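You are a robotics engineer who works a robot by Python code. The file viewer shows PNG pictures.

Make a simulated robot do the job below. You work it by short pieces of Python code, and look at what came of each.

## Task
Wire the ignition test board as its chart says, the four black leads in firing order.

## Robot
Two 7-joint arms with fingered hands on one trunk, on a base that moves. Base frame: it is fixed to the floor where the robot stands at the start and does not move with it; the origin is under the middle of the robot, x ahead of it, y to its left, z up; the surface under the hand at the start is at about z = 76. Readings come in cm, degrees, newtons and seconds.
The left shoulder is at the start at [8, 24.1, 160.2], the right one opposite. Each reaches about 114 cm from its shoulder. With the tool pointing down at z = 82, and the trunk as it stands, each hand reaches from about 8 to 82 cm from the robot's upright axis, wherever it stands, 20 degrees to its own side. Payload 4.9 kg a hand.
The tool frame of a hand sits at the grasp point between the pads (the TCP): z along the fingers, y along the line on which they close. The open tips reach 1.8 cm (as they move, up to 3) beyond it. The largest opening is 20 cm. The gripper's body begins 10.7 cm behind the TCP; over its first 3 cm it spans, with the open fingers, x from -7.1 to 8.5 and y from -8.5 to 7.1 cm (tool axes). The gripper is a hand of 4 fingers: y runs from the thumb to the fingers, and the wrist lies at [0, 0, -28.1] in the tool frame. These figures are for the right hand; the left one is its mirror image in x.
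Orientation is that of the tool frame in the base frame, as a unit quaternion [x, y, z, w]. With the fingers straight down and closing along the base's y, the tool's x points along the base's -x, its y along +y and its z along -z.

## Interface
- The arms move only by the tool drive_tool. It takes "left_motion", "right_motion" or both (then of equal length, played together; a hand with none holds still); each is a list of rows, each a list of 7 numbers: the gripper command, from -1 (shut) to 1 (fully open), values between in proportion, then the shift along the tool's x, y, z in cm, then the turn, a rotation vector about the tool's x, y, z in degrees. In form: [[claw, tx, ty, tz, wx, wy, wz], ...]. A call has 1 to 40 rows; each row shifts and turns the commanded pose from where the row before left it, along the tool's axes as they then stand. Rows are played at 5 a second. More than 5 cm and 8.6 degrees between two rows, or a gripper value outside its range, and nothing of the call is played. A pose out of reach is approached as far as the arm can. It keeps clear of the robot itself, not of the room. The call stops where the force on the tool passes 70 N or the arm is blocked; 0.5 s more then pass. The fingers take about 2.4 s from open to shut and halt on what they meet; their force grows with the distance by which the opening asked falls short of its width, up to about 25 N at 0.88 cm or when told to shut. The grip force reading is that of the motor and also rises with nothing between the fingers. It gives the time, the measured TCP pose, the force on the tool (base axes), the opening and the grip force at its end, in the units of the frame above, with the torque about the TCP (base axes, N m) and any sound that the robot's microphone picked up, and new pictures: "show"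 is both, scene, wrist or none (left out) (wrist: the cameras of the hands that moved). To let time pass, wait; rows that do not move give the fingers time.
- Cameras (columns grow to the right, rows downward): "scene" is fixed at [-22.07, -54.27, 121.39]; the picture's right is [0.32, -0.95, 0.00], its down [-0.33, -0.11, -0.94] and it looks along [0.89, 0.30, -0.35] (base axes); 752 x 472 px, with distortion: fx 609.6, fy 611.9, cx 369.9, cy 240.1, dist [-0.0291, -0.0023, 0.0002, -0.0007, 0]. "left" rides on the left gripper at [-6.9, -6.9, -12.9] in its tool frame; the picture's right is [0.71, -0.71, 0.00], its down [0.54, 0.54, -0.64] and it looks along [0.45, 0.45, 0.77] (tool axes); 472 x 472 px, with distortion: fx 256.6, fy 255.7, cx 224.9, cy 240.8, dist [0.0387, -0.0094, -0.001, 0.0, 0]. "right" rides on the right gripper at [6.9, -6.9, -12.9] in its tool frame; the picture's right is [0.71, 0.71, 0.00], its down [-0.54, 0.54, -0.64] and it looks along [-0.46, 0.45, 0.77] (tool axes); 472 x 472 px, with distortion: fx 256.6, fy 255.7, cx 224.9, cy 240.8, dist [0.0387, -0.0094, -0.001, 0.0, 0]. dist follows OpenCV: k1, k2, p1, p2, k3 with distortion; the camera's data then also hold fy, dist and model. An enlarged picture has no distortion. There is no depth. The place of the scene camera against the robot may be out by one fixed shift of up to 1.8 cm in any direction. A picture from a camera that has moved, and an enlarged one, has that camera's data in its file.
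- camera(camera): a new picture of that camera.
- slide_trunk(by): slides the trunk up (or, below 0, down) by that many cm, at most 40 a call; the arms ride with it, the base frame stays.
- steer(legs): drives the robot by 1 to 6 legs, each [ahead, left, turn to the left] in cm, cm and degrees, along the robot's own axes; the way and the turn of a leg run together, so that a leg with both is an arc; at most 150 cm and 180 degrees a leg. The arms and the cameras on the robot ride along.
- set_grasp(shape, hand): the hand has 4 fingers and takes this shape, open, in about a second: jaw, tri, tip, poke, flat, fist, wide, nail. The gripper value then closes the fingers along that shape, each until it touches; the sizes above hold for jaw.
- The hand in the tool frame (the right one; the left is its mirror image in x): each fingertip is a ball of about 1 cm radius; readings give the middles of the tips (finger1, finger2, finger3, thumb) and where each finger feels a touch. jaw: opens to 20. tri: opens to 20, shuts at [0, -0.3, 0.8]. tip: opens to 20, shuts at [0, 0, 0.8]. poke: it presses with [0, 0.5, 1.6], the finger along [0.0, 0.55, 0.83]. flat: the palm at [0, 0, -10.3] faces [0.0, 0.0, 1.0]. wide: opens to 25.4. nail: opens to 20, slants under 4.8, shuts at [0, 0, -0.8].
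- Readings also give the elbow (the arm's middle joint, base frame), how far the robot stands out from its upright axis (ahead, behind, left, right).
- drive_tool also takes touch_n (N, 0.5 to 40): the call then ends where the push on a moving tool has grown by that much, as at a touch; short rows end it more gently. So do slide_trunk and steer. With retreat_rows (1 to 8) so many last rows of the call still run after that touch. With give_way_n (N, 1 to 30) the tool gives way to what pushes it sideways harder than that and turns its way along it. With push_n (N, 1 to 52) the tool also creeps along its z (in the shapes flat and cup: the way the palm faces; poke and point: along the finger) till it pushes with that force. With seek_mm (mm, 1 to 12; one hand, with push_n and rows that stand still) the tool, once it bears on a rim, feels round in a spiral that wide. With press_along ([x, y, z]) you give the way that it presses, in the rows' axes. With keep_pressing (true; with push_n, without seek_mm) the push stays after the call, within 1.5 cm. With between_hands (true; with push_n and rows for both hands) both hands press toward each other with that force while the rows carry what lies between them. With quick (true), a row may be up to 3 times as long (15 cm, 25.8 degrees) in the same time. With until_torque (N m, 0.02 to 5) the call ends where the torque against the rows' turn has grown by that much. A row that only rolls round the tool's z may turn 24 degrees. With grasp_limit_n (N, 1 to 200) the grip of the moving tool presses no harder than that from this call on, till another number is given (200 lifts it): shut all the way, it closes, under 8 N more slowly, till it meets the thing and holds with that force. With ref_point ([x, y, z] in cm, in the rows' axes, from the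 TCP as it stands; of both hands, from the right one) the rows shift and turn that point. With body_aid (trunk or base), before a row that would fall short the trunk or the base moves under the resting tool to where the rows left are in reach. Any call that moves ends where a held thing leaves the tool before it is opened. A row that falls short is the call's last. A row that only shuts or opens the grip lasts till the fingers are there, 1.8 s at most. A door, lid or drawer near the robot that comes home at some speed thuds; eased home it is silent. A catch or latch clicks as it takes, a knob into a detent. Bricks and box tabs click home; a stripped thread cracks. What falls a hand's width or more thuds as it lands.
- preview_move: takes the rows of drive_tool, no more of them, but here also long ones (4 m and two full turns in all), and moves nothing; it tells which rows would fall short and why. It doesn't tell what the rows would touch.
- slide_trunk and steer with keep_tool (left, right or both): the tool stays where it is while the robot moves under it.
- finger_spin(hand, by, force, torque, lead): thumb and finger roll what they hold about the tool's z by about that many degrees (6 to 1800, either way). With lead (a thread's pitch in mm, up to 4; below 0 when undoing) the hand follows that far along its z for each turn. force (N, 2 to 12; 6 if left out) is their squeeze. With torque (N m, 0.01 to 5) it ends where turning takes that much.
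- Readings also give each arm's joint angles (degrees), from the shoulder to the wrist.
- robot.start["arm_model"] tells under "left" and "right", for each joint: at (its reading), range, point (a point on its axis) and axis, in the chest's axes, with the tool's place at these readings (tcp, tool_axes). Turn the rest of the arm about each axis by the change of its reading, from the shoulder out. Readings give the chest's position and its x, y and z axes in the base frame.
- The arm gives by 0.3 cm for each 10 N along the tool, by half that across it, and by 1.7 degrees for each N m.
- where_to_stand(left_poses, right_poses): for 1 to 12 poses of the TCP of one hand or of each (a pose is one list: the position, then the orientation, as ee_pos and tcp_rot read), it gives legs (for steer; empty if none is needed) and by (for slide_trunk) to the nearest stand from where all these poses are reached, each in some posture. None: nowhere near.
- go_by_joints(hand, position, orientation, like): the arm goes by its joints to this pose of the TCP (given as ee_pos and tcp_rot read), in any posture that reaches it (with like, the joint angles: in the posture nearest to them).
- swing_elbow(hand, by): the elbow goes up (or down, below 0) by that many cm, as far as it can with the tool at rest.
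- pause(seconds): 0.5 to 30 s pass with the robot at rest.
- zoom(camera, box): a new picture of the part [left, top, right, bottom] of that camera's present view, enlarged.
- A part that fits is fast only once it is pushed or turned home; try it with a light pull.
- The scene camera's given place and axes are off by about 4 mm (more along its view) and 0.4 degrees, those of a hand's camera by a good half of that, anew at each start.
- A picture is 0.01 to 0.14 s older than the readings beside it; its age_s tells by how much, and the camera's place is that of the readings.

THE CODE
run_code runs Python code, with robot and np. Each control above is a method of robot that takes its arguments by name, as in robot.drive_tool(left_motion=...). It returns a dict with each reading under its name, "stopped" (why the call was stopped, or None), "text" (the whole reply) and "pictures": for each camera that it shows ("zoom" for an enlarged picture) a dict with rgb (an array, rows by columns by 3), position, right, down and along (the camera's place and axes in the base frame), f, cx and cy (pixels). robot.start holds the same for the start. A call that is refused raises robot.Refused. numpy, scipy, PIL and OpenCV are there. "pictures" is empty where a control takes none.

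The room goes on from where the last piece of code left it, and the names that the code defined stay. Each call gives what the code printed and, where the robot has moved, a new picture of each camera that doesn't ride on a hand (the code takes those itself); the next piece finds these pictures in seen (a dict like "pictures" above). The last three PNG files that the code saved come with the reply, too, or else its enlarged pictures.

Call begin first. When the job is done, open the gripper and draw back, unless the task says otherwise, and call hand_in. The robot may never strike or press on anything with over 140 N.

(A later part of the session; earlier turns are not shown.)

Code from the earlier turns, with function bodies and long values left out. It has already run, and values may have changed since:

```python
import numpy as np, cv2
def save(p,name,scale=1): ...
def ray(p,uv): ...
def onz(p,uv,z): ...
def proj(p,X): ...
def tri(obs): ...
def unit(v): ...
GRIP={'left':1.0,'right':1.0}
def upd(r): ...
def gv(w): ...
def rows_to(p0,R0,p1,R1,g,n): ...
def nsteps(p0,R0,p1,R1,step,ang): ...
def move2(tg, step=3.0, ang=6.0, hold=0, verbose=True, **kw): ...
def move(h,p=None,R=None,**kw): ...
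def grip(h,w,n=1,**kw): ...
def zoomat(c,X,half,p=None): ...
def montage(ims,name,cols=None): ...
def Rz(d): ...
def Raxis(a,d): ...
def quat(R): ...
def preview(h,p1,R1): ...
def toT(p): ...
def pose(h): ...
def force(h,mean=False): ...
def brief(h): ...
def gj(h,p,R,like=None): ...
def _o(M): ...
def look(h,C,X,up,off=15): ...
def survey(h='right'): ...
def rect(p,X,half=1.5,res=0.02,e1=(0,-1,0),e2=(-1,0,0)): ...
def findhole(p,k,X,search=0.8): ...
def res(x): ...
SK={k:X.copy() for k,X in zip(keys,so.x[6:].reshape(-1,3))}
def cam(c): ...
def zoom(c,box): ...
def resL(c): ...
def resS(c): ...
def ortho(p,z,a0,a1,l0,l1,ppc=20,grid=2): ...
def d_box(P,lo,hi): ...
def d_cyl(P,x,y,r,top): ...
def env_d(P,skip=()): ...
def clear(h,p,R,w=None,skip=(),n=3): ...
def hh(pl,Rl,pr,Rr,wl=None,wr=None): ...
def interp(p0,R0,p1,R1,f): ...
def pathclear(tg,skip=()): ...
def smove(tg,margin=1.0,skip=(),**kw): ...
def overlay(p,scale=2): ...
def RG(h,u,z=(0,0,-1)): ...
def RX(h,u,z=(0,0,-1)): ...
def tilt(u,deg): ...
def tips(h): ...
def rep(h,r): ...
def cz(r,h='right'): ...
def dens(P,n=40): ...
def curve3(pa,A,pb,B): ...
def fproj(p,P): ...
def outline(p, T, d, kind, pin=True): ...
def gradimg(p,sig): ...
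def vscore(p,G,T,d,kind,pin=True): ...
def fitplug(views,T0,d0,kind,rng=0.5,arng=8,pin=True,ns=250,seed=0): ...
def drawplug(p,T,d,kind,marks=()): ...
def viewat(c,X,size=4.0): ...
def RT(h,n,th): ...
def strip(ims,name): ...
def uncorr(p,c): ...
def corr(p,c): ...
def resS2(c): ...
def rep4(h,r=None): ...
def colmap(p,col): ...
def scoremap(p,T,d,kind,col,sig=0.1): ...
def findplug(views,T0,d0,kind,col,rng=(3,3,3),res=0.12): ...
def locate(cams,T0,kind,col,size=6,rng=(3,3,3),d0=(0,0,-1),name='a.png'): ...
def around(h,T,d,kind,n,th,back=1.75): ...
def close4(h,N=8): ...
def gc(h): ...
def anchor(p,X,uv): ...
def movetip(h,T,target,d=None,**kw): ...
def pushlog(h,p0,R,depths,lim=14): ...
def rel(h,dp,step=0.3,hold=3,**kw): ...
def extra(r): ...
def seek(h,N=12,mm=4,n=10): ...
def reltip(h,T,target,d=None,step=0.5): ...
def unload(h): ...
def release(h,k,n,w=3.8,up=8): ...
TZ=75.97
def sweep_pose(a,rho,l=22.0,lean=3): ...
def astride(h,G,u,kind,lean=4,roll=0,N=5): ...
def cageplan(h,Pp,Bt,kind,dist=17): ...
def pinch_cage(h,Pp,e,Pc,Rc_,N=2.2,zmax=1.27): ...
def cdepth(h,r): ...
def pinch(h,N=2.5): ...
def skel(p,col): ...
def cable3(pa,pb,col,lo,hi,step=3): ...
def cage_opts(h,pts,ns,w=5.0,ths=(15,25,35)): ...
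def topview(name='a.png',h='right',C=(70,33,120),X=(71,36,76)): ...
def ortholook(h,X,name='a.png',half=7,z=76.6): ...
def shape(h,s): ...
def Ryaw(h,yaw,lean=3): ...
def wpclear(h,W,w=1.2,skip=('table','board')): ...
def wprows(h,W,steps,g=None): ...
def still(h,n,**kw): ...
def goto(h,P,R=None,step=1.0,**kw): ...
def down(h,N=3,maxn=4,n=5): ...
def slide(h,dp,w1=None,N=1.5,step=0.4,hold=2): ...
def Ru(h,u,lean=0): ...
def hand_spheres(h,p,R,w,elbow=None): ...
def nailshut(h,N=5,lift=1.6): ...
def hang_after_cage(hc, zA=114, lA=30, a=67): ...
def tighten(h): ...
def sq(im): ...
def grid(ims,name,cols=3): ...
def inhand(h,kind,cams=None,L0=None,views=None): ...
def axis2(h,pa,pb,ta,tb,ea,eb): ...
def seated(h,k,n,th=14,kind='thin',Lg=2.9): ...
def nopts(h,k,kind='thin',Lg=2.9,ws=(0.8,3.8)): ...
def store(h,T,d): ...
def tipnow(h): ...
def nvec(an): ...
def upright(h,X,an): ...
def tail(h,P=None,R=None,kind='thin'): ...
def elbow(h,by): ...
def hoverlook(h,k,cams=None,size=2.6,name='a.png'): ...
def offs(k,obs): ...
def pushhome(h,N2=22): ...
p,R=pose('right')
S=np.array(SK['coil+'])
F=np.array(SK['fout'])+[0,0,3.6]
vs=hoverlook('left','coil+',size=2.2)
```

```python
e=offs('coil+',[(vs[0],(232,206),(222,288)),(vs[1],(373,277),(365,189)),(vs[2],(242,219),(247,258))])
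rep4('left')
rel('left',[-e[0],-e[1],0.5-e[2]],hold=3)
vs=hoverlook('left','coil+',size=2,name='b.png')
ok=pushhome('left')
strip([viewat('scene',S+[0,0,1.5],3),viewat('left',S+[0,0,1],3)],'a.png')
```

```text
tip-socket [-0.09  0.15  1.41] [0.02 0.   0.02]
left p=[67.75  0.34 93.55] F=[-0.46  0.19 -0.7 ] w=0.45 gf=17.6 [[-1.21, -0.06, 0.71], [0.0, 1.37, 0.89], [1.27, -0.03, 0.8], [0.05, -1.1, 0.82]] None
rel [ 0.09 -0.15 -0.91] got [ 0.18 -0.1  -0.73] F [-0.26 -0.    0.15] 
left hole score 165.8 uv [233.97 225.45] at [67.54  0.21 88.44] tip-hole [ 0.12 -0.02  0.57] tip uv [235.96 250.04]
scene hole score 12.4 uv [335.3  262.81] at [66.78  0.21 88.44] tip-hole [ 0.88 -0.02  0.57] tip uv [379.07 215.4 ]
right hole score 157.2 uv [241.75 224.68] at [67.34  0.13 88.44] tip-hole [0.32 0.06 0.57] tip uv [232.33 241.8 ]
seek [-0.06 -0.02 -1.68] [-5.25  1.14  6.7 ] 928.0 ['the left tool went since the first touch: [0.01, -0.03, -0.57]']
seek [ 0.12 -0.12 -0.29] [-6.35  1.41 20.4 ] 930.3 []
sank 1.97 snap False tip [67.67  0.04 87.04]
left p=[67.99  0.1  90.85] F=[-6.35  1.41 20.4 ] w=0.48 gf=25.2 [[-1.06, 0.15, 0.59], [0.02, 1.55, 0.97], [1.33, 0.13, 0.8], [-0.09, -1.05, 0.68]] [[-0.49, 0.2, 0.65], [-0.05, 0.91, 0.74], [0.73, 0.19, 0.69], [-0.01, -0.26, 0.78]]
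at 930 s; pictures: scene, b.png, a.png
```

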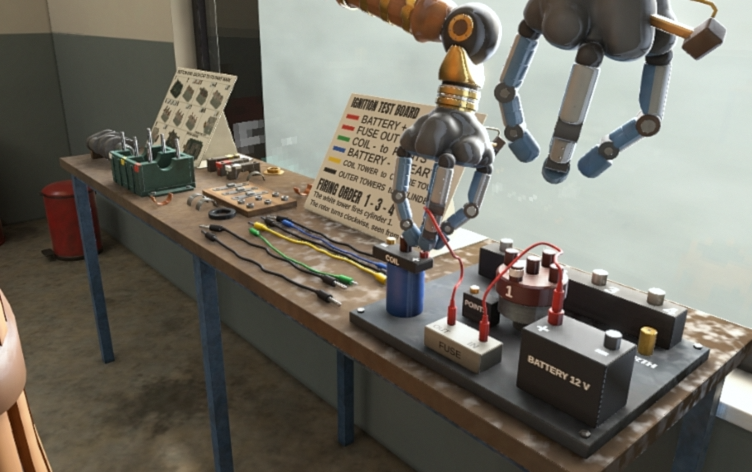

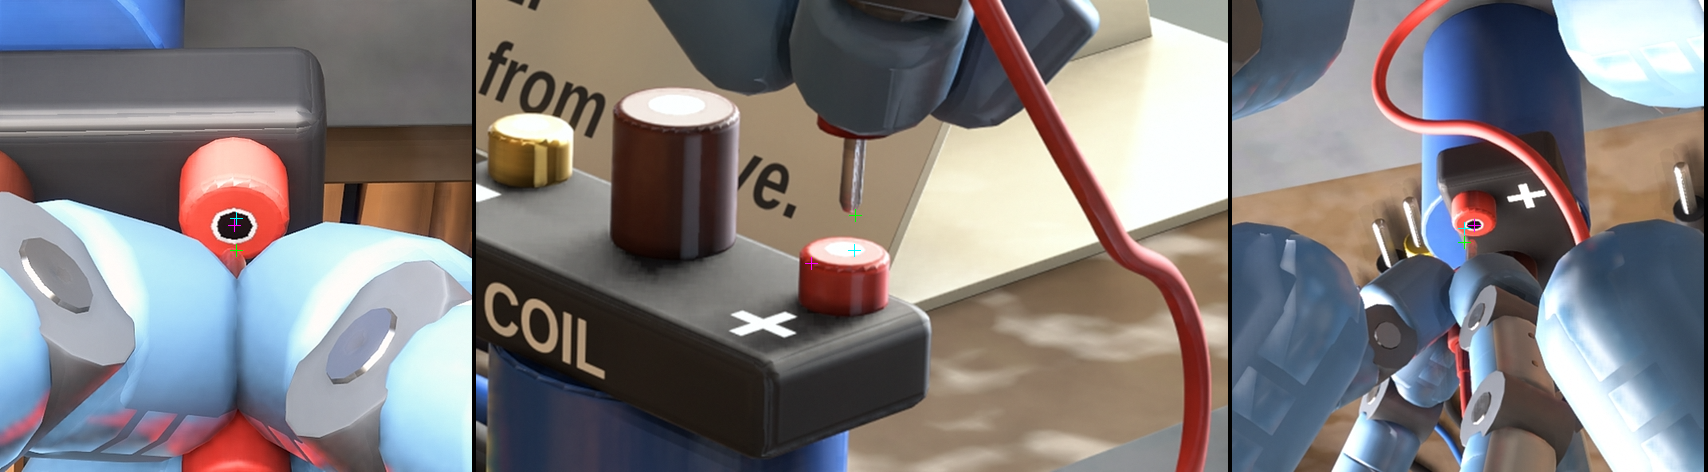

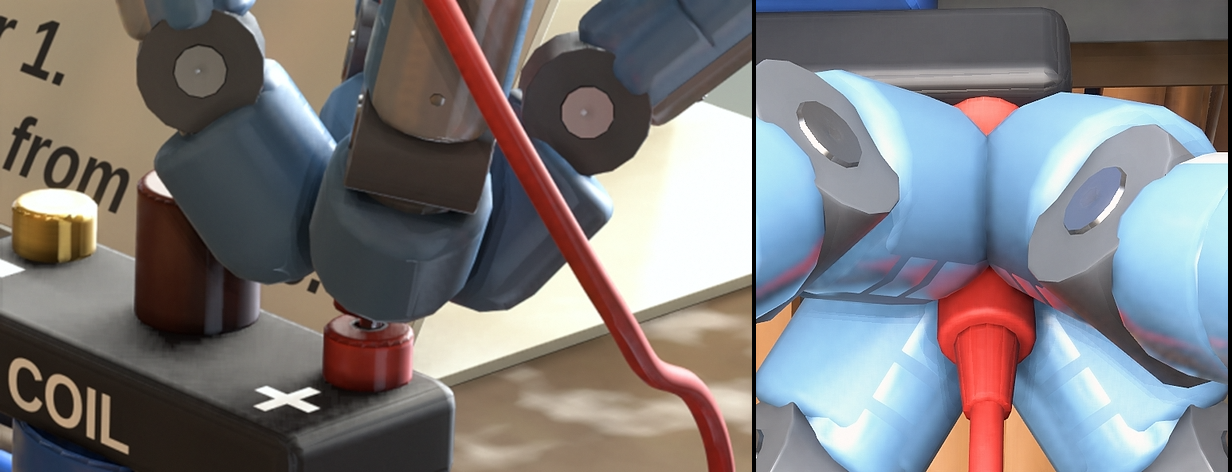

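```python
def ease(h,k=0.035):
    F=force(h); dp=np.r_[np.clip(k*F[:2],-0.3,0.3),0]; r=rel(h,dp,step=0.15,hold=3); print(extra(r)); return r
r=ease('left'); snap='snap' in r['text']
if not snap:
    r=seek('left',N=24,mm=0); snap='snap' in r['text']
print(snap,tipnow('left')[0])
strip([viewat('scene',S+[0,0,1.5],3),viewat('right',S+[0,0,1],3)],'a.png')
```

```text
rel [-0.22  0.05  0.  ] got [-0.09  0.18 -0.22] F [-2.45 -0.05 14.3 ] 
['heard: snap']
True [67.6   0.23 86.82]
at 931 s; pictures: scene, a.png
```

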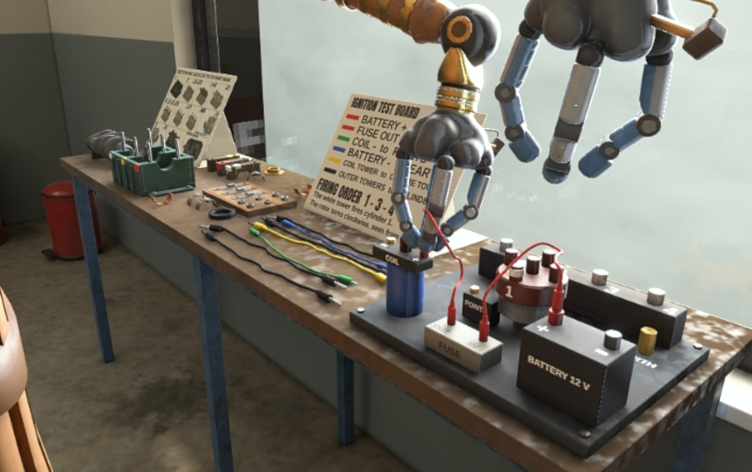

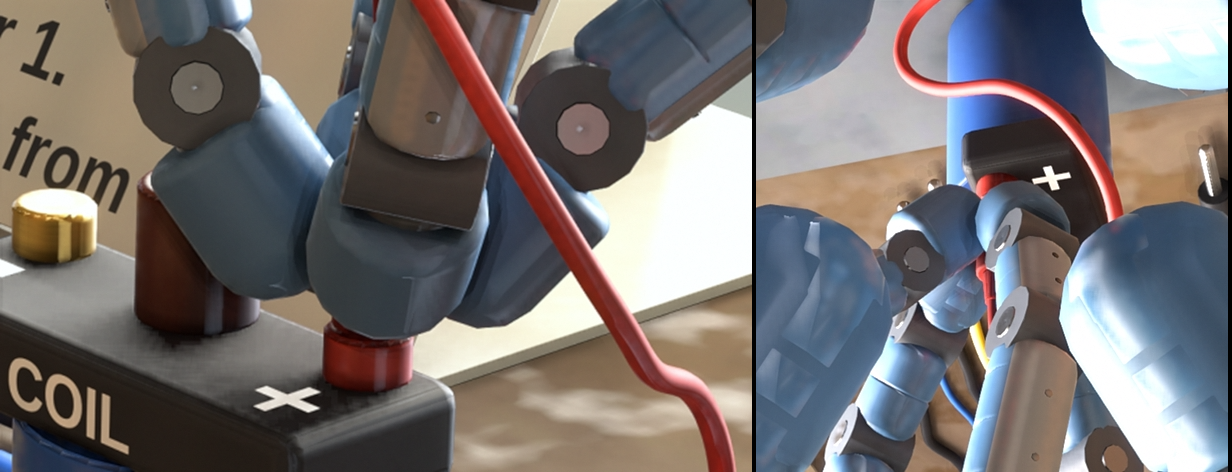

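```python
release('left','coil+',nvec(0))
p,R=pose('left')
smove({'left':(p+[3,4,5],R)},step=1.5,hold=1)
save(viewat('scene',[68,-8,88],14),'a.png',1.6); save(viewat('right',[68,-5,88],14),'b.png',1.4)
```

```text
rel [0.   0.   0.37] got [-0.02  0.01  0.03] F [-0.73 -0.85  4.22] 
rel [0.   0.   0.09] got [ 0.01 -0.01  0.01] F [-2.53 -0.83  2.72] 
rel [0.  0.  0.5] got [-0.05 -0.03  0.44] F [0.  0.  1.2] 
left p=[70.93  0.32 99.02] F=[-0.55 -0.45 -0.2 ] w=3.72 gf=0.1 q=[14.6, 67.2, -102.2, 86.8, 81.4, -80.3, -150.9] err=0.31cm 0.0deg
left p=[ 73.89   4.49 104.14] F=[ 0.74  0.33 -0.4 ] w=3.72 gf=0.0 q=[19.3, 71.3, -100.3, 89.6, 84.8, -83.7, -153.7] err=0.21cm 0.0deg
at 941 s; pictures: scene, a.png, b.png
```

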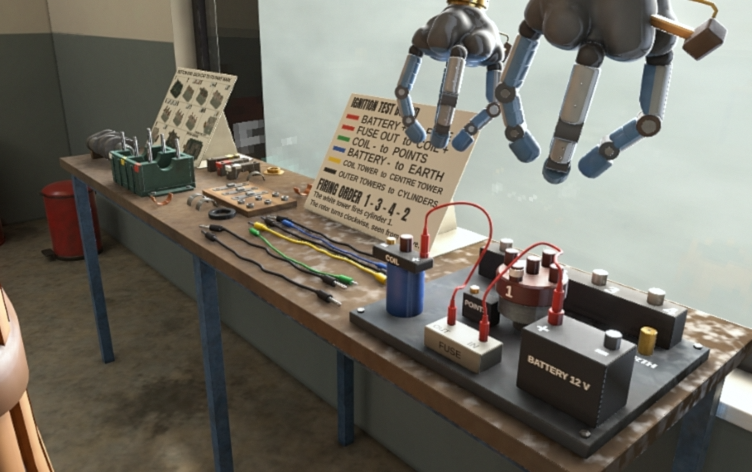

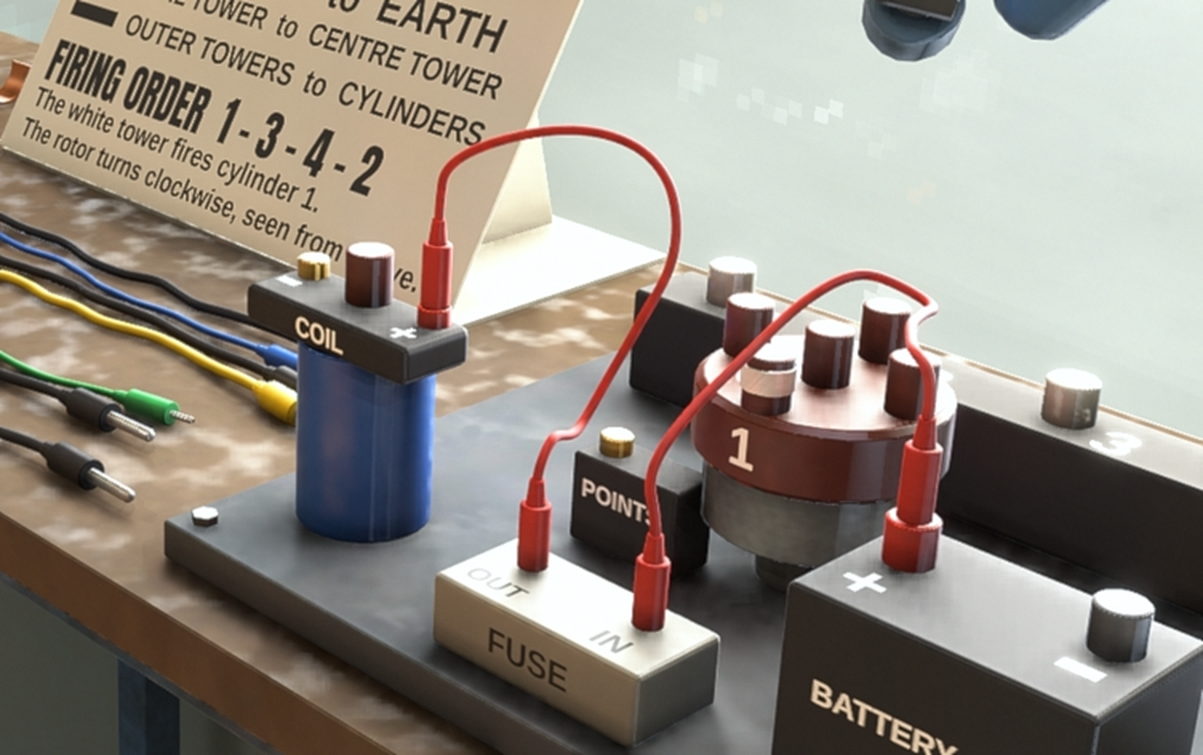

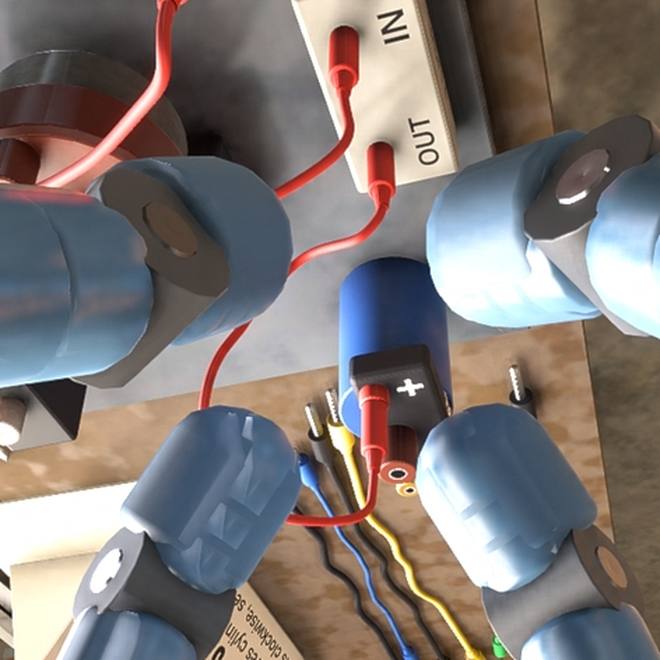

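```python
smove({'left':([68,35,108],RT('left',nvec(60),14))},step=3,verbose=False)
h='right'; grip(h,20,n=3)
p,R=look(h,(72,-12,128),(72,-10,85),[0,-1,0]); print(preview(h,p,R)['text'][:100])
smove({h:(p,R)},step=3,hold=2,verbose=False)
pt=viewat(h,[73,-10,88],22); ps=viewat('scene',[70,-10,89],12)
save(ortho(pt,90,55,92,-33,12,24,2),'a.png')
C=cable3(pt,ps,'red',np.array([60,-25,84]),np.array([82,3,99]),step=8); print(np.round(C[np.argsort(C[:,1])],1).tolist())
```

```text
left p=[ 68.5   34.89 107.8 ] F=[ 0.75  0.11 -0.3 ] w=3.76 gf=0.0 q=[69.1, 72.4, -105.6, 116.9, 80.5, -79.5, -116.1] err=0.55cm 0.4deg
every row is in reach
right fingertips at the last pose, as now bent (base frame): [[47.0, -46.5, 11
[[68.1, -21.5, 86.4], [67.8, -21.2, 93.4], [68.1, -20.8, 95.2], [68.1, -20.2, 95.3], [68.7, -19.7, 95.0], [69.9, -19.7, 90.6], [68.3, -19.3, 93.7], [75.3, -17.3, 88.0], [75.5, -16.5, 89.7], [76.2, -15.4, 89.8], [74.1, -14.4, 85.7], [74.2, -14.3, 92.4], [75.9, -14.0, 89.5], [73.5, -13.7, 89.7], [73.4, -13.7, 89.7], [73.0, -13.6, 85.4], [71.9, -13.6, 86.8], [70.8, -13.5, 86.4], [69.9, -13.4, 88.2], [76.6, -13.3, 84.5], [69.7, -13.2, 90.2], [70.4, -13.2, 90.6], [69.5, -13.2, 90.0], [68.4, -13.0, 89.2], [65.8, -13.0, 84.4], [78.4, -12.7, 89.0], [75.7, -12.6, 88.7], [80.1, -12.4, 90.0], [74.0, -12.3, 90.8], [79.3, -12.2, 88.6], [81.1, -12.2, 85.8], [79.8, -12.0, 90.2], [79.7, -11.7, 90.2], [75.9, -11.2, 84.5], [76.2, -11.0, 89.8], [74.9, -10.7, 84.4], [80.4, -10.6, 89.8], [72.6, -10.4, 87.6], [76.5, -9.8, 88.6], [75.1, -9.5, 88.0], [67.3, -8.9, 97.6], [74.9, -8.4, 86.1], [71.0, -7.5, 95.7], [70.7, -7.4, 95.9], [75.7, -6.9, 85.1], [76.2, -6.6, 84.3], [70.0, -5.9, 85.2], [72.2, -5.2, 86.2], [70.6, -3.1, 95.9], [69.4, -1.6, 95.5], [67.9, 0.7, 91.6], [68.2, 1.0, 89.0]]
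at 950 s; pictures: scene, a.png
```

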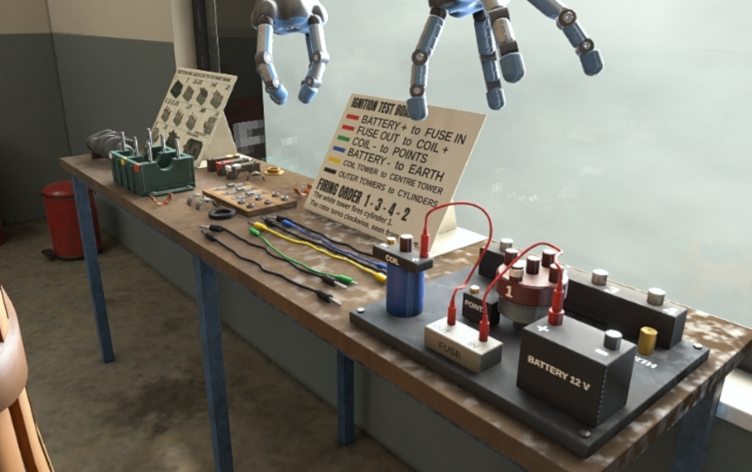

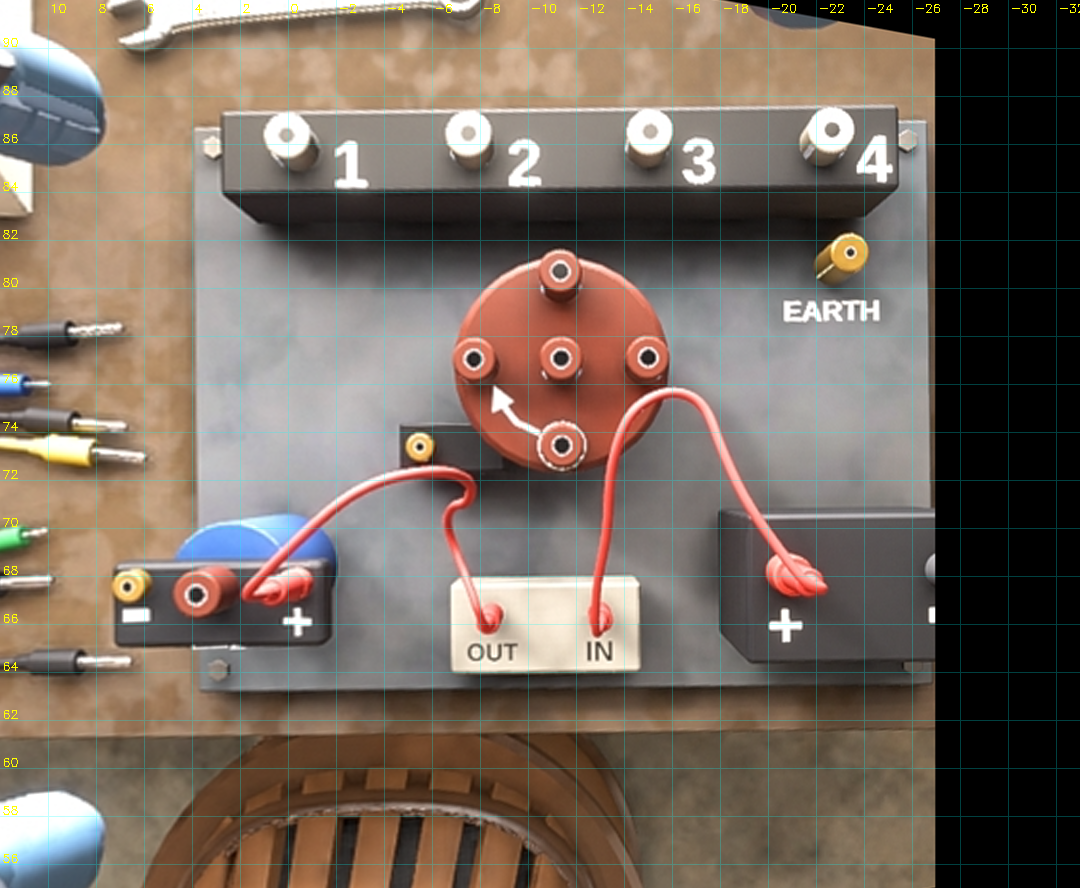

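```python
def carryloop(h,A,W,n=270,th=8,wopen=5.5,wshut=0.7):
    R=RT(h,nvec(n),th); off=-0.8*R[:,2]+np.array([0,0,-1.5]); A=np.array(A,float)
    grip(h,wopen,n=5,grasp_limit_n=200)
    smove({h:(A+off+[0,0,7],R)},step=3,verbose=False)
    smove({h:(A+off,R)},step=1.2,hold=1,margin=0.3,verbose=False)
    r=grip(h,wshut,n=4); im=[cam(h)['rgb']]
    for X in W:
        r=smove({h:(np.array(X)+off,R)},step=1.2,verbose=False,margin=0.3,touch_n=3); print(X,force(h),r['stopped'])
        if r['stopped']: break
    im.append(viewat('scene',[66,-10,91],12)['rgb'])
    grip(h,wopen,n=4); p,_=pose(h); move(h,p+[-0.5,0,9],R,step=1.2,hold=3,verbose=False,touch_n=3)
    im.append(viewat('scene',[66,-10,91],12)['rgb']); return im
im=carryloop('right',[75.4,-15.6,92.6],[[71,-16.5,96.5],[65,-17,97],[59.5,-17,93],[57.5,-17,90]])
strip(im,'a.png')
```

```text
[71, -16.5, 96.5] [-0.21  0.34 -0.2 ] None
[65, -17, 97] [ 0.74 -0.25 -0.5 ] None
[59.5, -17, 93] [-0.39 -0.12 -0.1 ] None
[57.5, -17, 90] [ 0.04 -0.45  0.8 ] None
at 977 s; pictures: scene, a.png
```

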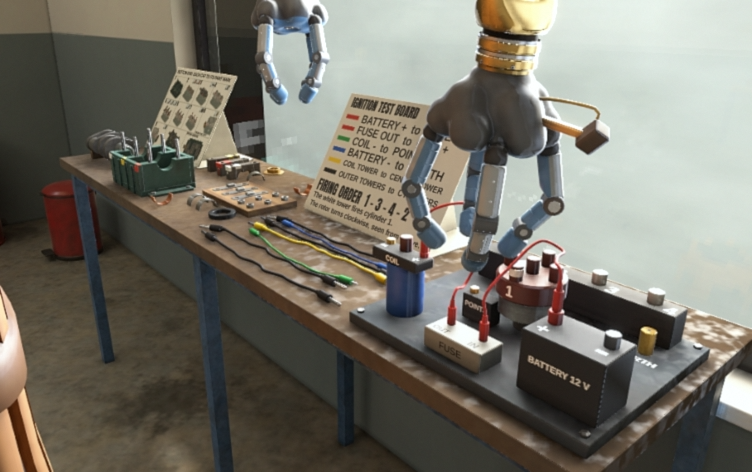

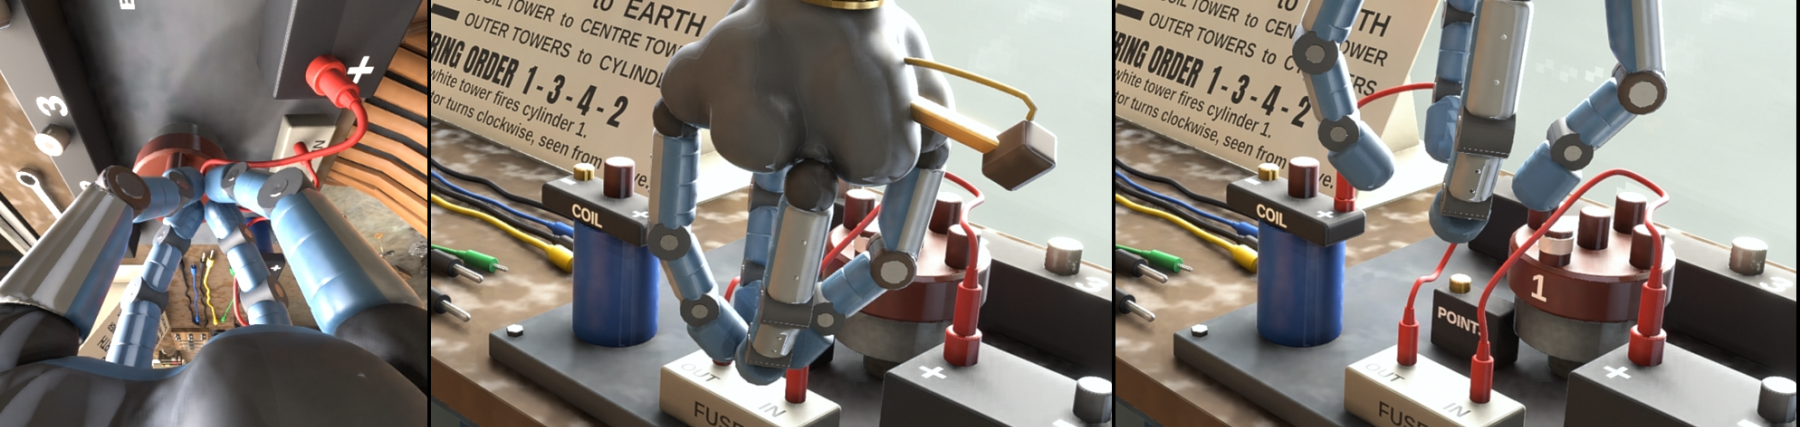

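```python
h='right'
R=Raxis([0,1,0],35)@RT(h,nvec(270),0); print(R[:,2])
grip(h,1.0,n=4)
W=[[79.5,-15.8,99],[79.5,-15.8,92],[74,-16,92.3],[69,-16.3,94.5],[63,-16.5,93.5],[57.5,-16.5,89.5]]
print(preview(h,W[0],R)['text'][:150]); print(wpclear(h,[(w,R) for w in W],1.0))
p,R0=pose(h); smove({h:([62,-18,104],R0)},step=3,verbose=False); smove({h:([78,-16,104],R)},step=3,verbose=False)
im=[]
for w in W:
    r=smove({h:(w,R)},step=1.0,verbose=False,margin=0.3,touch_n=3); print(w,force(h),r['stopped'])
    if r['stopped']: break
    if w[0]<75: im.append(viewat('scene',[66,-12,91],12))
p,_=pose(h); move(h,p+[-1,0,12],R,step=1.2,hold=4,verbose=False,touch_n=3); im.append(viewat('scene',[66,-12,91],12))
grid(im,'a.png',3)
```

```text
[-0.57  0.   -0.82]
every row is in reach
right fingertips at the last pose, as now bent (base frame): [[58.4, -54.8, 98.8], [59.4, -53.1, 98.8], [60.8, -53.9, 97.7], [59
(1.11, 'plug_bat+ [ 63.  -16.5  93.5] f=0.50')
[79.5, -15.8, 99] [ 0.34  0.21 -0.2 ] None
[79.5, -15.8, 92] [-0.2  -0.24  0.  ] None
[74, -16, 92.3] [ 0.72 -0.03 -0.8 ] None
[69, -16.3, 94.5] [-0.16  0.84  0.9 ] None
[63, -16.5, 93.5] [ 0.16 -0.84 -0.3 ] None
[57.5, -16.5, 89.5] [0.62 0.14 1.9 ] None
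STOPPED stopped in row 5 (right hand): the force on the tool changed by as much as was asked; the commanded pose now lies on the row's line, as far along as the tool got
right p=[ 57.04 -16.56  93.59] F=[1.06 0.18 0.6 ] w=1.15 gf=0.1 q=[46.9, 75.3, -130.2, 98.8, 97.9, -73.6, -83.8] err=7.82cm 0.4deg
at 1002 s; pictures: scene, a.png
```

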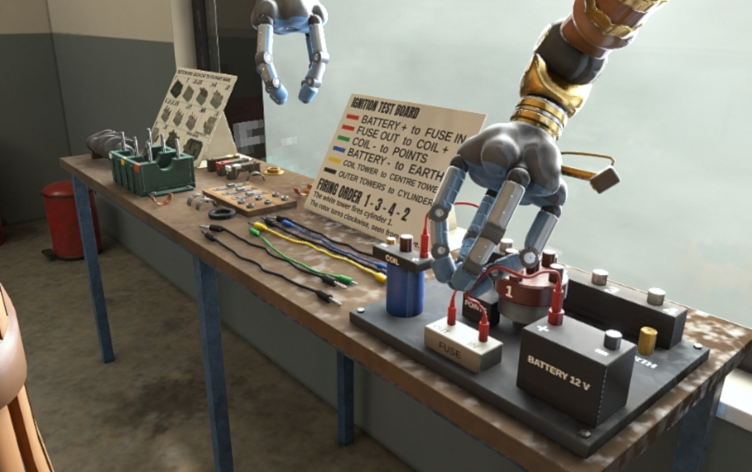

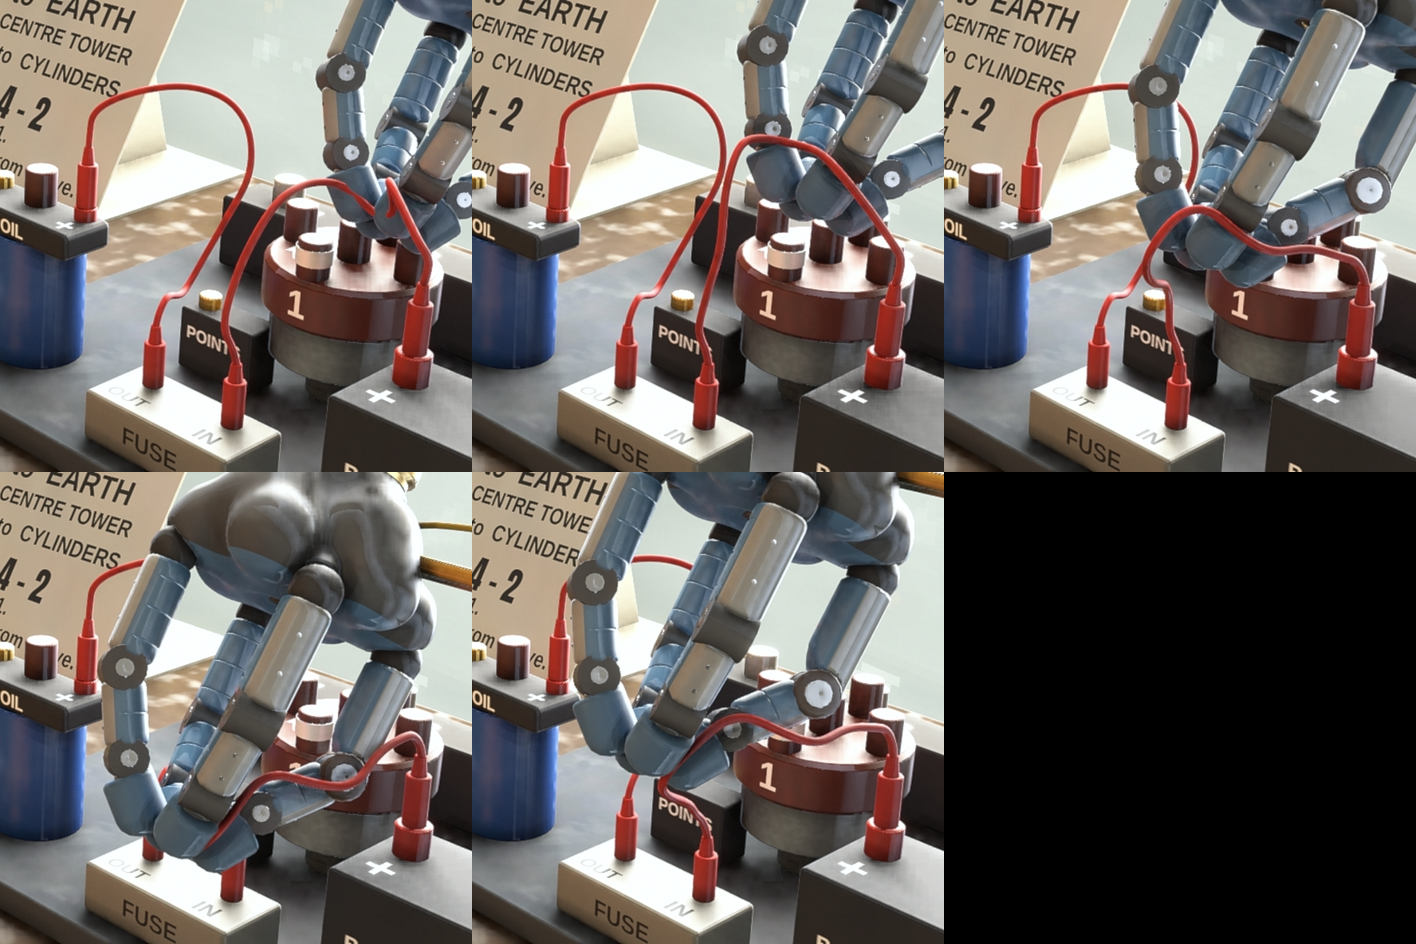

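```python
h='right'
grip(h,5.5,n=5); p,R=pose(h); im=[viewat('scene',[66,-12,91],12)]
r=move(h,p+[2.5,0,10],R,step=1.0,hold=5,verbose=False,touch_n=3); print(r['stopped'],force(h))
im.append(viewat('scene',[66,-12,91],12)); im.append(cam(h)); strip(im,'a.png')
```

```text
None [ 0.19 -0.12 -0.8 ]
at 1009 s; pictures: scene, a.png
```

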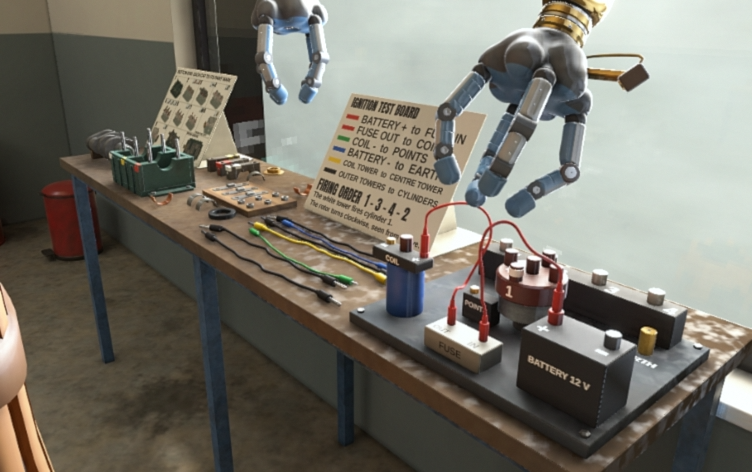

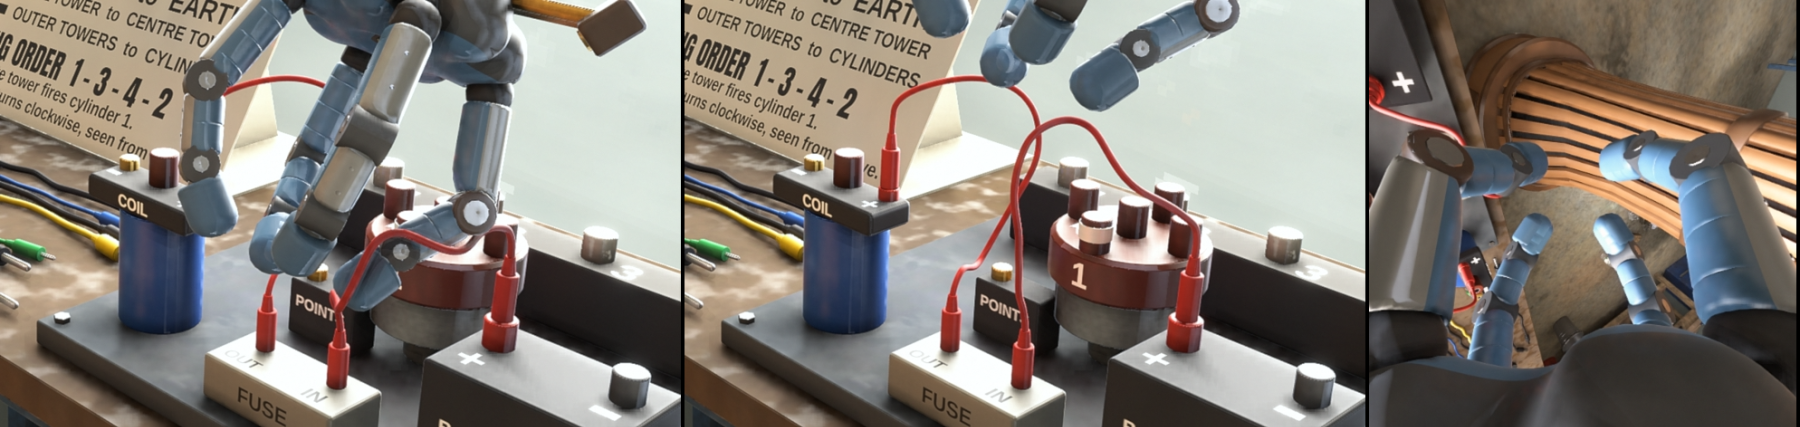

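```python
h='right'; R=Raxis([0,1,0],35)@RT(h,nvec(270),0)
def sweep(h,W,R,step=1.0):
    im=[]
    for w in W:
        r=smove({h:(w,R)},step=step,verbose=False,margin=0.3,touch_n=3); 
        if r['stopped']: print(w,force(h),r['stopped']); break
        im.append(viewat('scene',[66,-8,91],12))
    return im
grip(h,0.2,n=4)
smove({h:([72,-16,104],R)},step=3,verbose=False)
im=sweep(h,[[72,-16.3,94.5],[61,-16.5,92.5],[65,-16.5,95],[70,-14,104]],R)
smove({h:([78,-5.5,102],R)},step=3,verbose=False)
im2=sweep(h,[[78,-5.5,94],[70,-5.5,94.5],[60.5,-5.5,93],[64,-5.5,96],[68,-5.5,105]],R)
grid(im[1:2]+im[-1:]+im2[1:],'a.png',3)
```

```text
at 1052 s; pictures: scene, a.png
```

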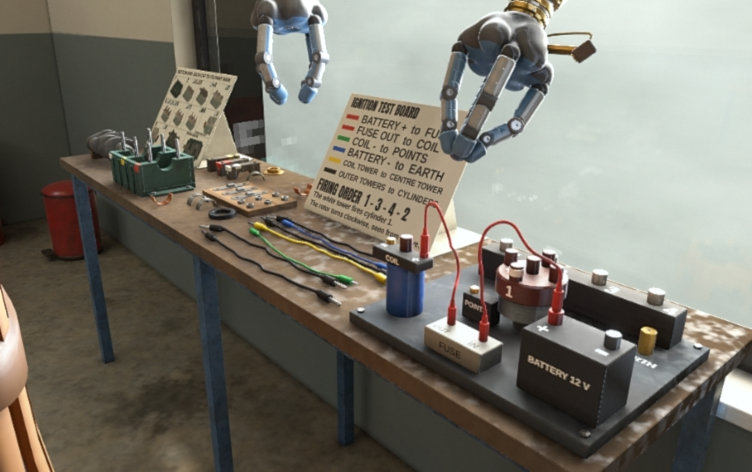

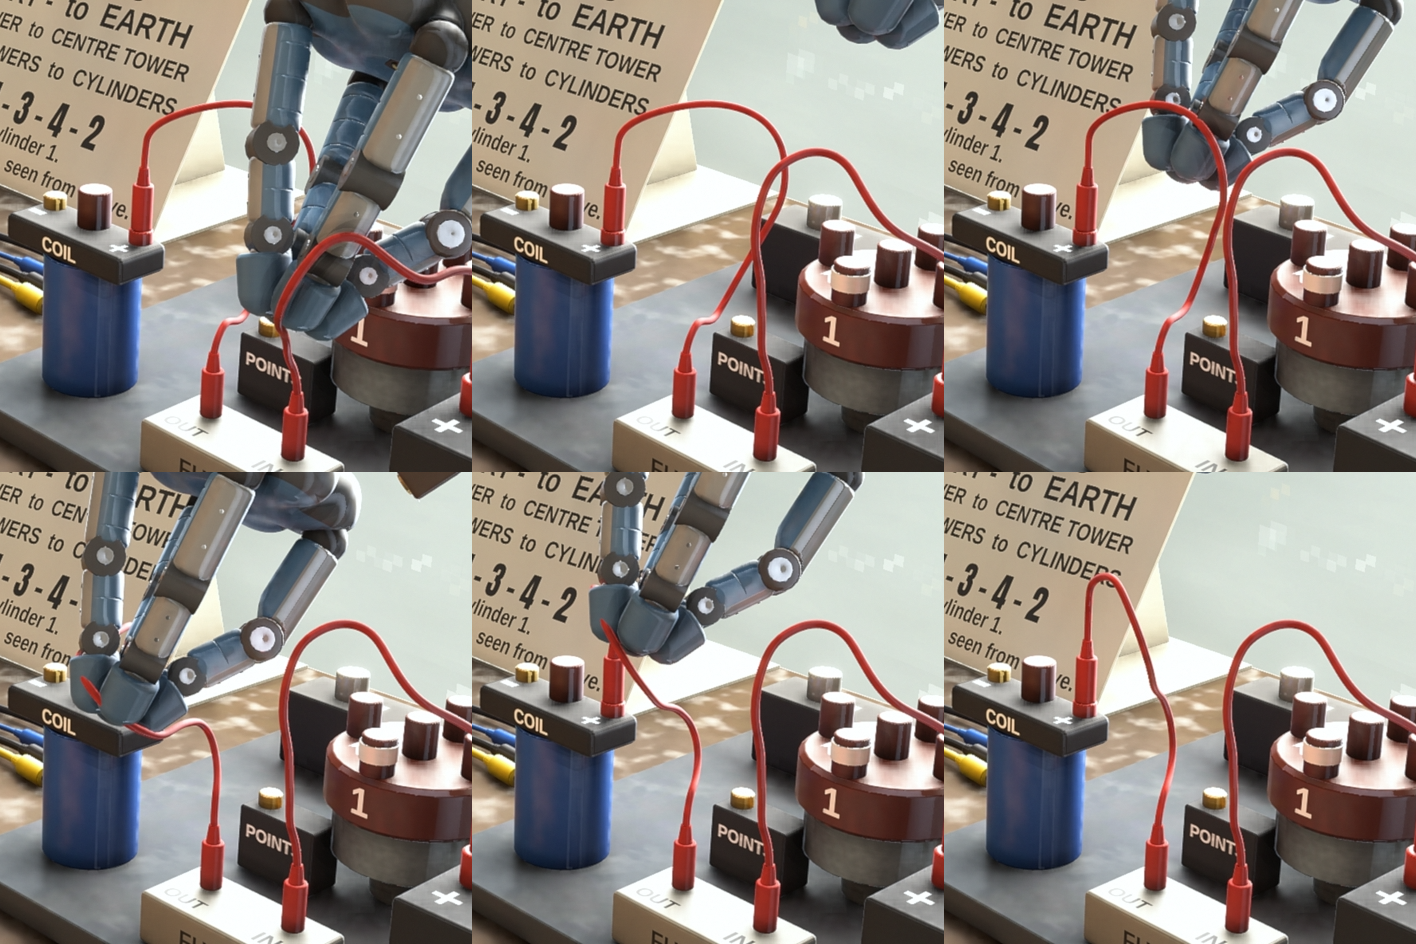

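```python
smove({'left':([66,62,110],RT('left',nvec(90),14))},step=3,verbose=False)
smove({'right':([68,10,110],RT('right',nvec(270),10))},step=3,verbose=False)
grip('right',20,n=3)
p=topview('a.png',C=(70,36,124),X=(71,38,76))
```

```text
right p=[ 70.82  40.07 107.95] F=[ 0.12  0.77 -0.1 ] w=19.97 gf=0.0 q=[-35.6, 81.4, -109.7, 41.9, 93.2, -92.3, -56.0] err=0.64cm 0.2deg
at 1062 s; pictures: scene, a.png
```

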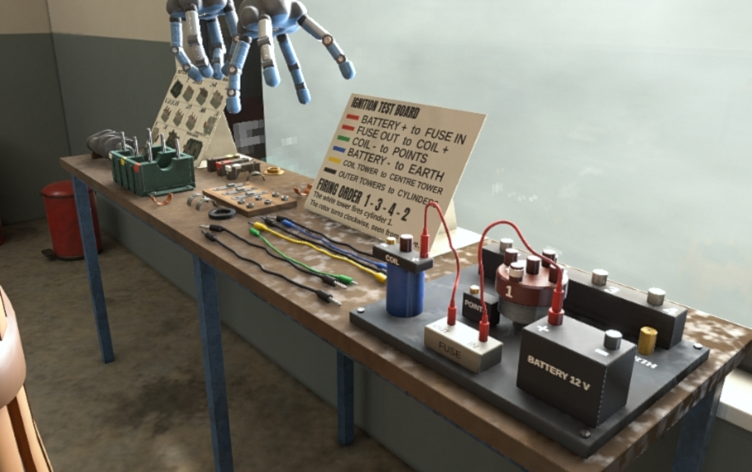

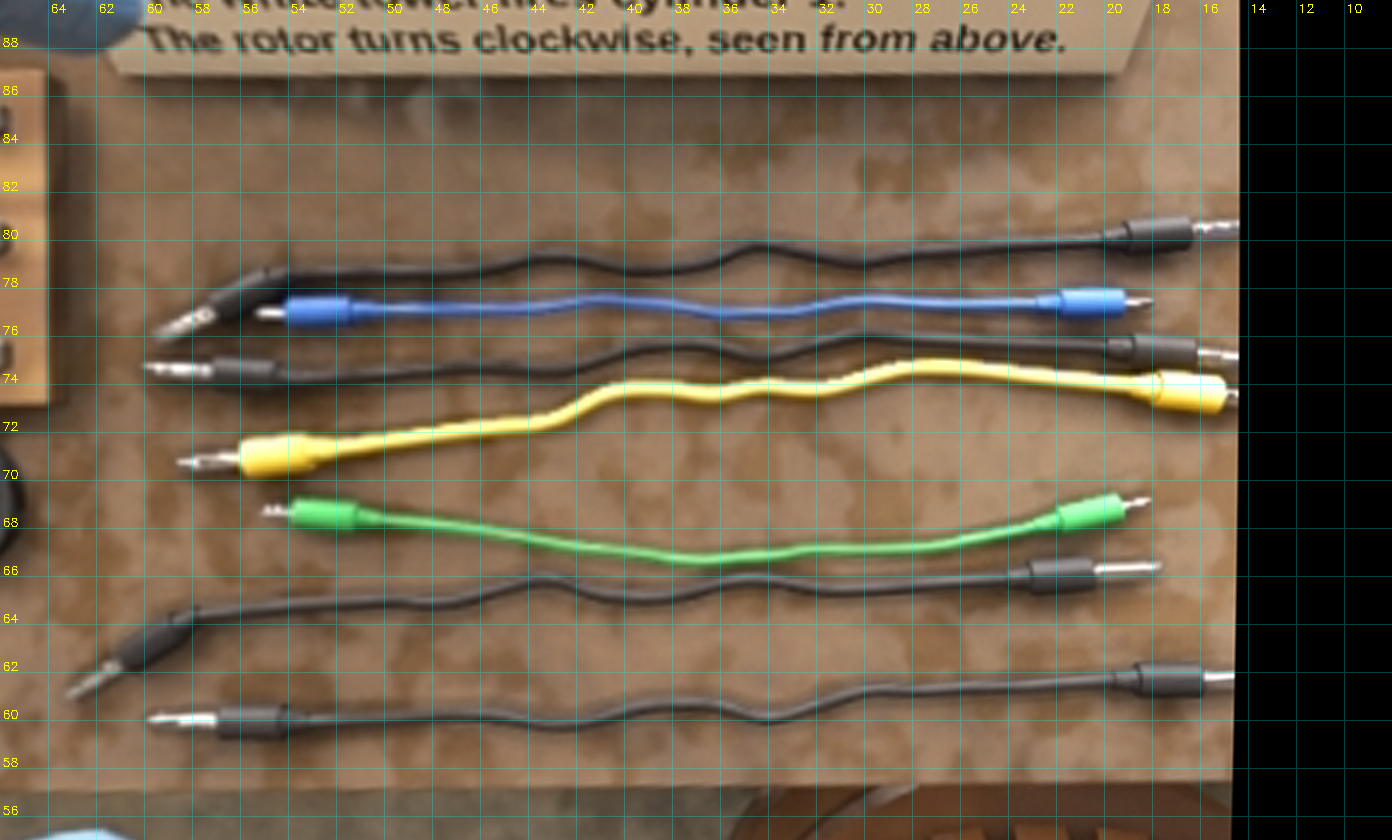

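```python
def spread(h,C,w1,dC=(0,0),w0=2.0,an=None):
    an=an if an is not None else (270 if h=='right' else 90); R=RT(h,nvec(an),0)
    grip(h,w0,n=6,grasp_limit_n=200)
    smove({h:([C[0],C[1],82],R)},step=3,verbose=False)
    goto(h,[C[0],C[1],79.0],R); rel(h,[0,0,-0.7],hold=1); down(h,2.5)
    p,R=pose(h); n=int(np.ceil((w1-w0)/0.9)); dp=R.T@np.array([dC[0],dC[1],0])/n
    rows=[[GRIP[h],0,0,-0.1,0,0,0]]+[[gv(w0+(w1-w0)*(i+1)/n),*[float(x) for x in dp],0,0,0] for i in range(n)]; GRIP[h]=gv(w1)
    r=upd(robot.drive_tool(**{h+'_motion':rows+[[GRIP[h],0,0,0,0,0,0]]*3})); rep4(h,r)
    p,R=pose(h); move(h,p+[0,0,3],R,step=0.8,verbose=False)
def pressR(h,e_an,an=None,th=12):
    an=an if an is not None else (270 if h=='right' else 90); e=nvec(e_an); R=Raxis(np.cross([0,0,1],e),th)@RT(h,nvec(an),0); return R
def drag(h,X,moves,e_an=225,w=4,N=2,zc=0.4):
    R=pressR(h,e_an); grip(h,w,n=4); a=1+w/2
    tp=np.array([[a,0,.8],[0,a,.8],[-a,0,.8],[0,-a,.8]])@R.T; t=tp[tp[:,2].argmin()]
    P=np.array([X[0],X[1],TZ+zc+1.15])-t
    smove({h:(P+[0,0,3.5],R)},step=3,verbose=False,margin=0.5)
    goto(h,P+[0,0,0.8],R); rel(h,[0,0,-0.5],hold=1); down(h,N)
    for m in moves: slide(h,[m[0],m[1],0],N=N,step=0.5,hold=0)
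    p,R=pose(h); move(h,p+[0,0,3],R,step=0.6,verbose=False)
def lookleads(h,X=(70,38),name='a.png',z=99,a0=58,a1=84,l0=10,l1=64):
    an=270 if h=='right' else 90; grip(h,20,n=1)
    p,R=look(h,(X[0],X[1]+(-3 if h=='right' else 3),z+16),(X[0],X[1],76),nvec(an)); smove({h:(p,R)},hold=2,verbose=False)
    p=cam(h); save(ortho(p,76.5,a0,a1,l0,l1,28),name); return p
h='right'
spread(h,(68.0,47),7.6,dC=(-0.3,0))
drag(h,(67.25,28.5),[(2.2,-2.0),(0.3,-3.9)])
p,R=pose(h); move(h,p+[0,4,14],R,step=3,verbose=False)
p=lookleads(h,(70,34),z=106)
```

```text
right p=[68.71 45.18 88.57] F=[ 0.29  0.29 -0.3 ] w=2.04 gf=0.2 q=[-49.4, 64.4, -101.6, 10.6, 93.1, -67.6, -72.2] err=6.86cm 5.9deg
right p=[68.54 45.14 88.23] F=[-0.2  -0.24 -0.1 ] w=2.04 gf=0.0 q=[-49.8, 64.0, -98.7, 9.7, 90.6, -67.7, -72.7] err=9.43cm 5.9deg
Traceback (most recent call last):
  File "code153", line 25, in <module>
    spread(h,(68.0,47),7.6,dC=(-0.3,0))
    ~~~~~~^^^^^^^^^^^^^^^^^^^^^^^^^^^^^
  File "code153", line 5, in spread
    goto(h,[C[0],C[1],79.0],R); rel(h,[0,0,-0.7],hold=1); down(h,2.5)
    ~~~~^^^^^^^^^^^^^^^^^^^^^^
  File "code117", line 6, in goto
    _,R_=pose(h); upd(robot.drive_tool(**{h+'_motion':[[GRIP[h],*[float(x) for x in R_.T@e],0,0,0]]+[[GRIP[h],0,0,0,0,0,0]]*2}))
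                      ~~~~~~~~~~~~~~~~^^^^^^^^^^^^^^^^^^^^^^^^^^^^^^^^^^^^^^^^^^^^^^^^^^^^^^^^^^^^^^^^^^^^^^^^^^^^^^^^^^^^^^^^^
Refused: row 1 steps farther than a row can; nothing moved
at 1069 s; pictures: scene
```

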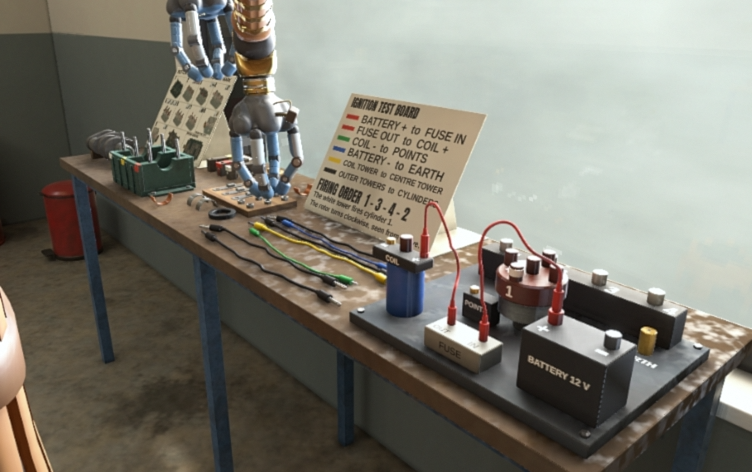

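```python
def smove(tg,margin=1.0,skip=(),**kw):
    w=pathclear(tg,skip)
    if w[0]<margin: raise RuntimeError(f'path not clear {w}')
    r=move2(tg,**kw)
    if r['stopped'] and 'touch_n' not in kw and 'held thing left' not in r['stopped']: raise RuntimeError(r['stopped'])
    if not r['stopped']:
        for h,(P,R) in tg.items():
            if P is not None and np.linalg.norm(pose(h)[0]-np.array(P))>1.5: raise RuntimeError(f'{h} fell short: {extra(r)}')
    return r
h='right'; p,R=pose(h)
r=move(h,p+[-1,-8,12],R,step=2,hold=2); print(extra(r))
smove({h:([67,22,100],RT(h,nvec(270),0))},step=3,hold=1)
```

```text
right p=[ 67.08  36.95 100.25] F=[ 0.04 -0.45 -0.5 ] w=2.04 gf=0.0 q=[-18.0, 79.1, -111.8, 71.9, 85.5, -71.4, -41.6] err=0.50cm 0.6deg
[]
right p=[ 67.03  21.8  100.18] F=[-0.24 -0.38 -0.3 ] w=2.04 gf=0.0 q=[3.9, 82.3, -118.1, 97.6, 77.6, -63.8, -35.9] err=0.27cm 0.6deg
at 1074 s; pictures: scene
```

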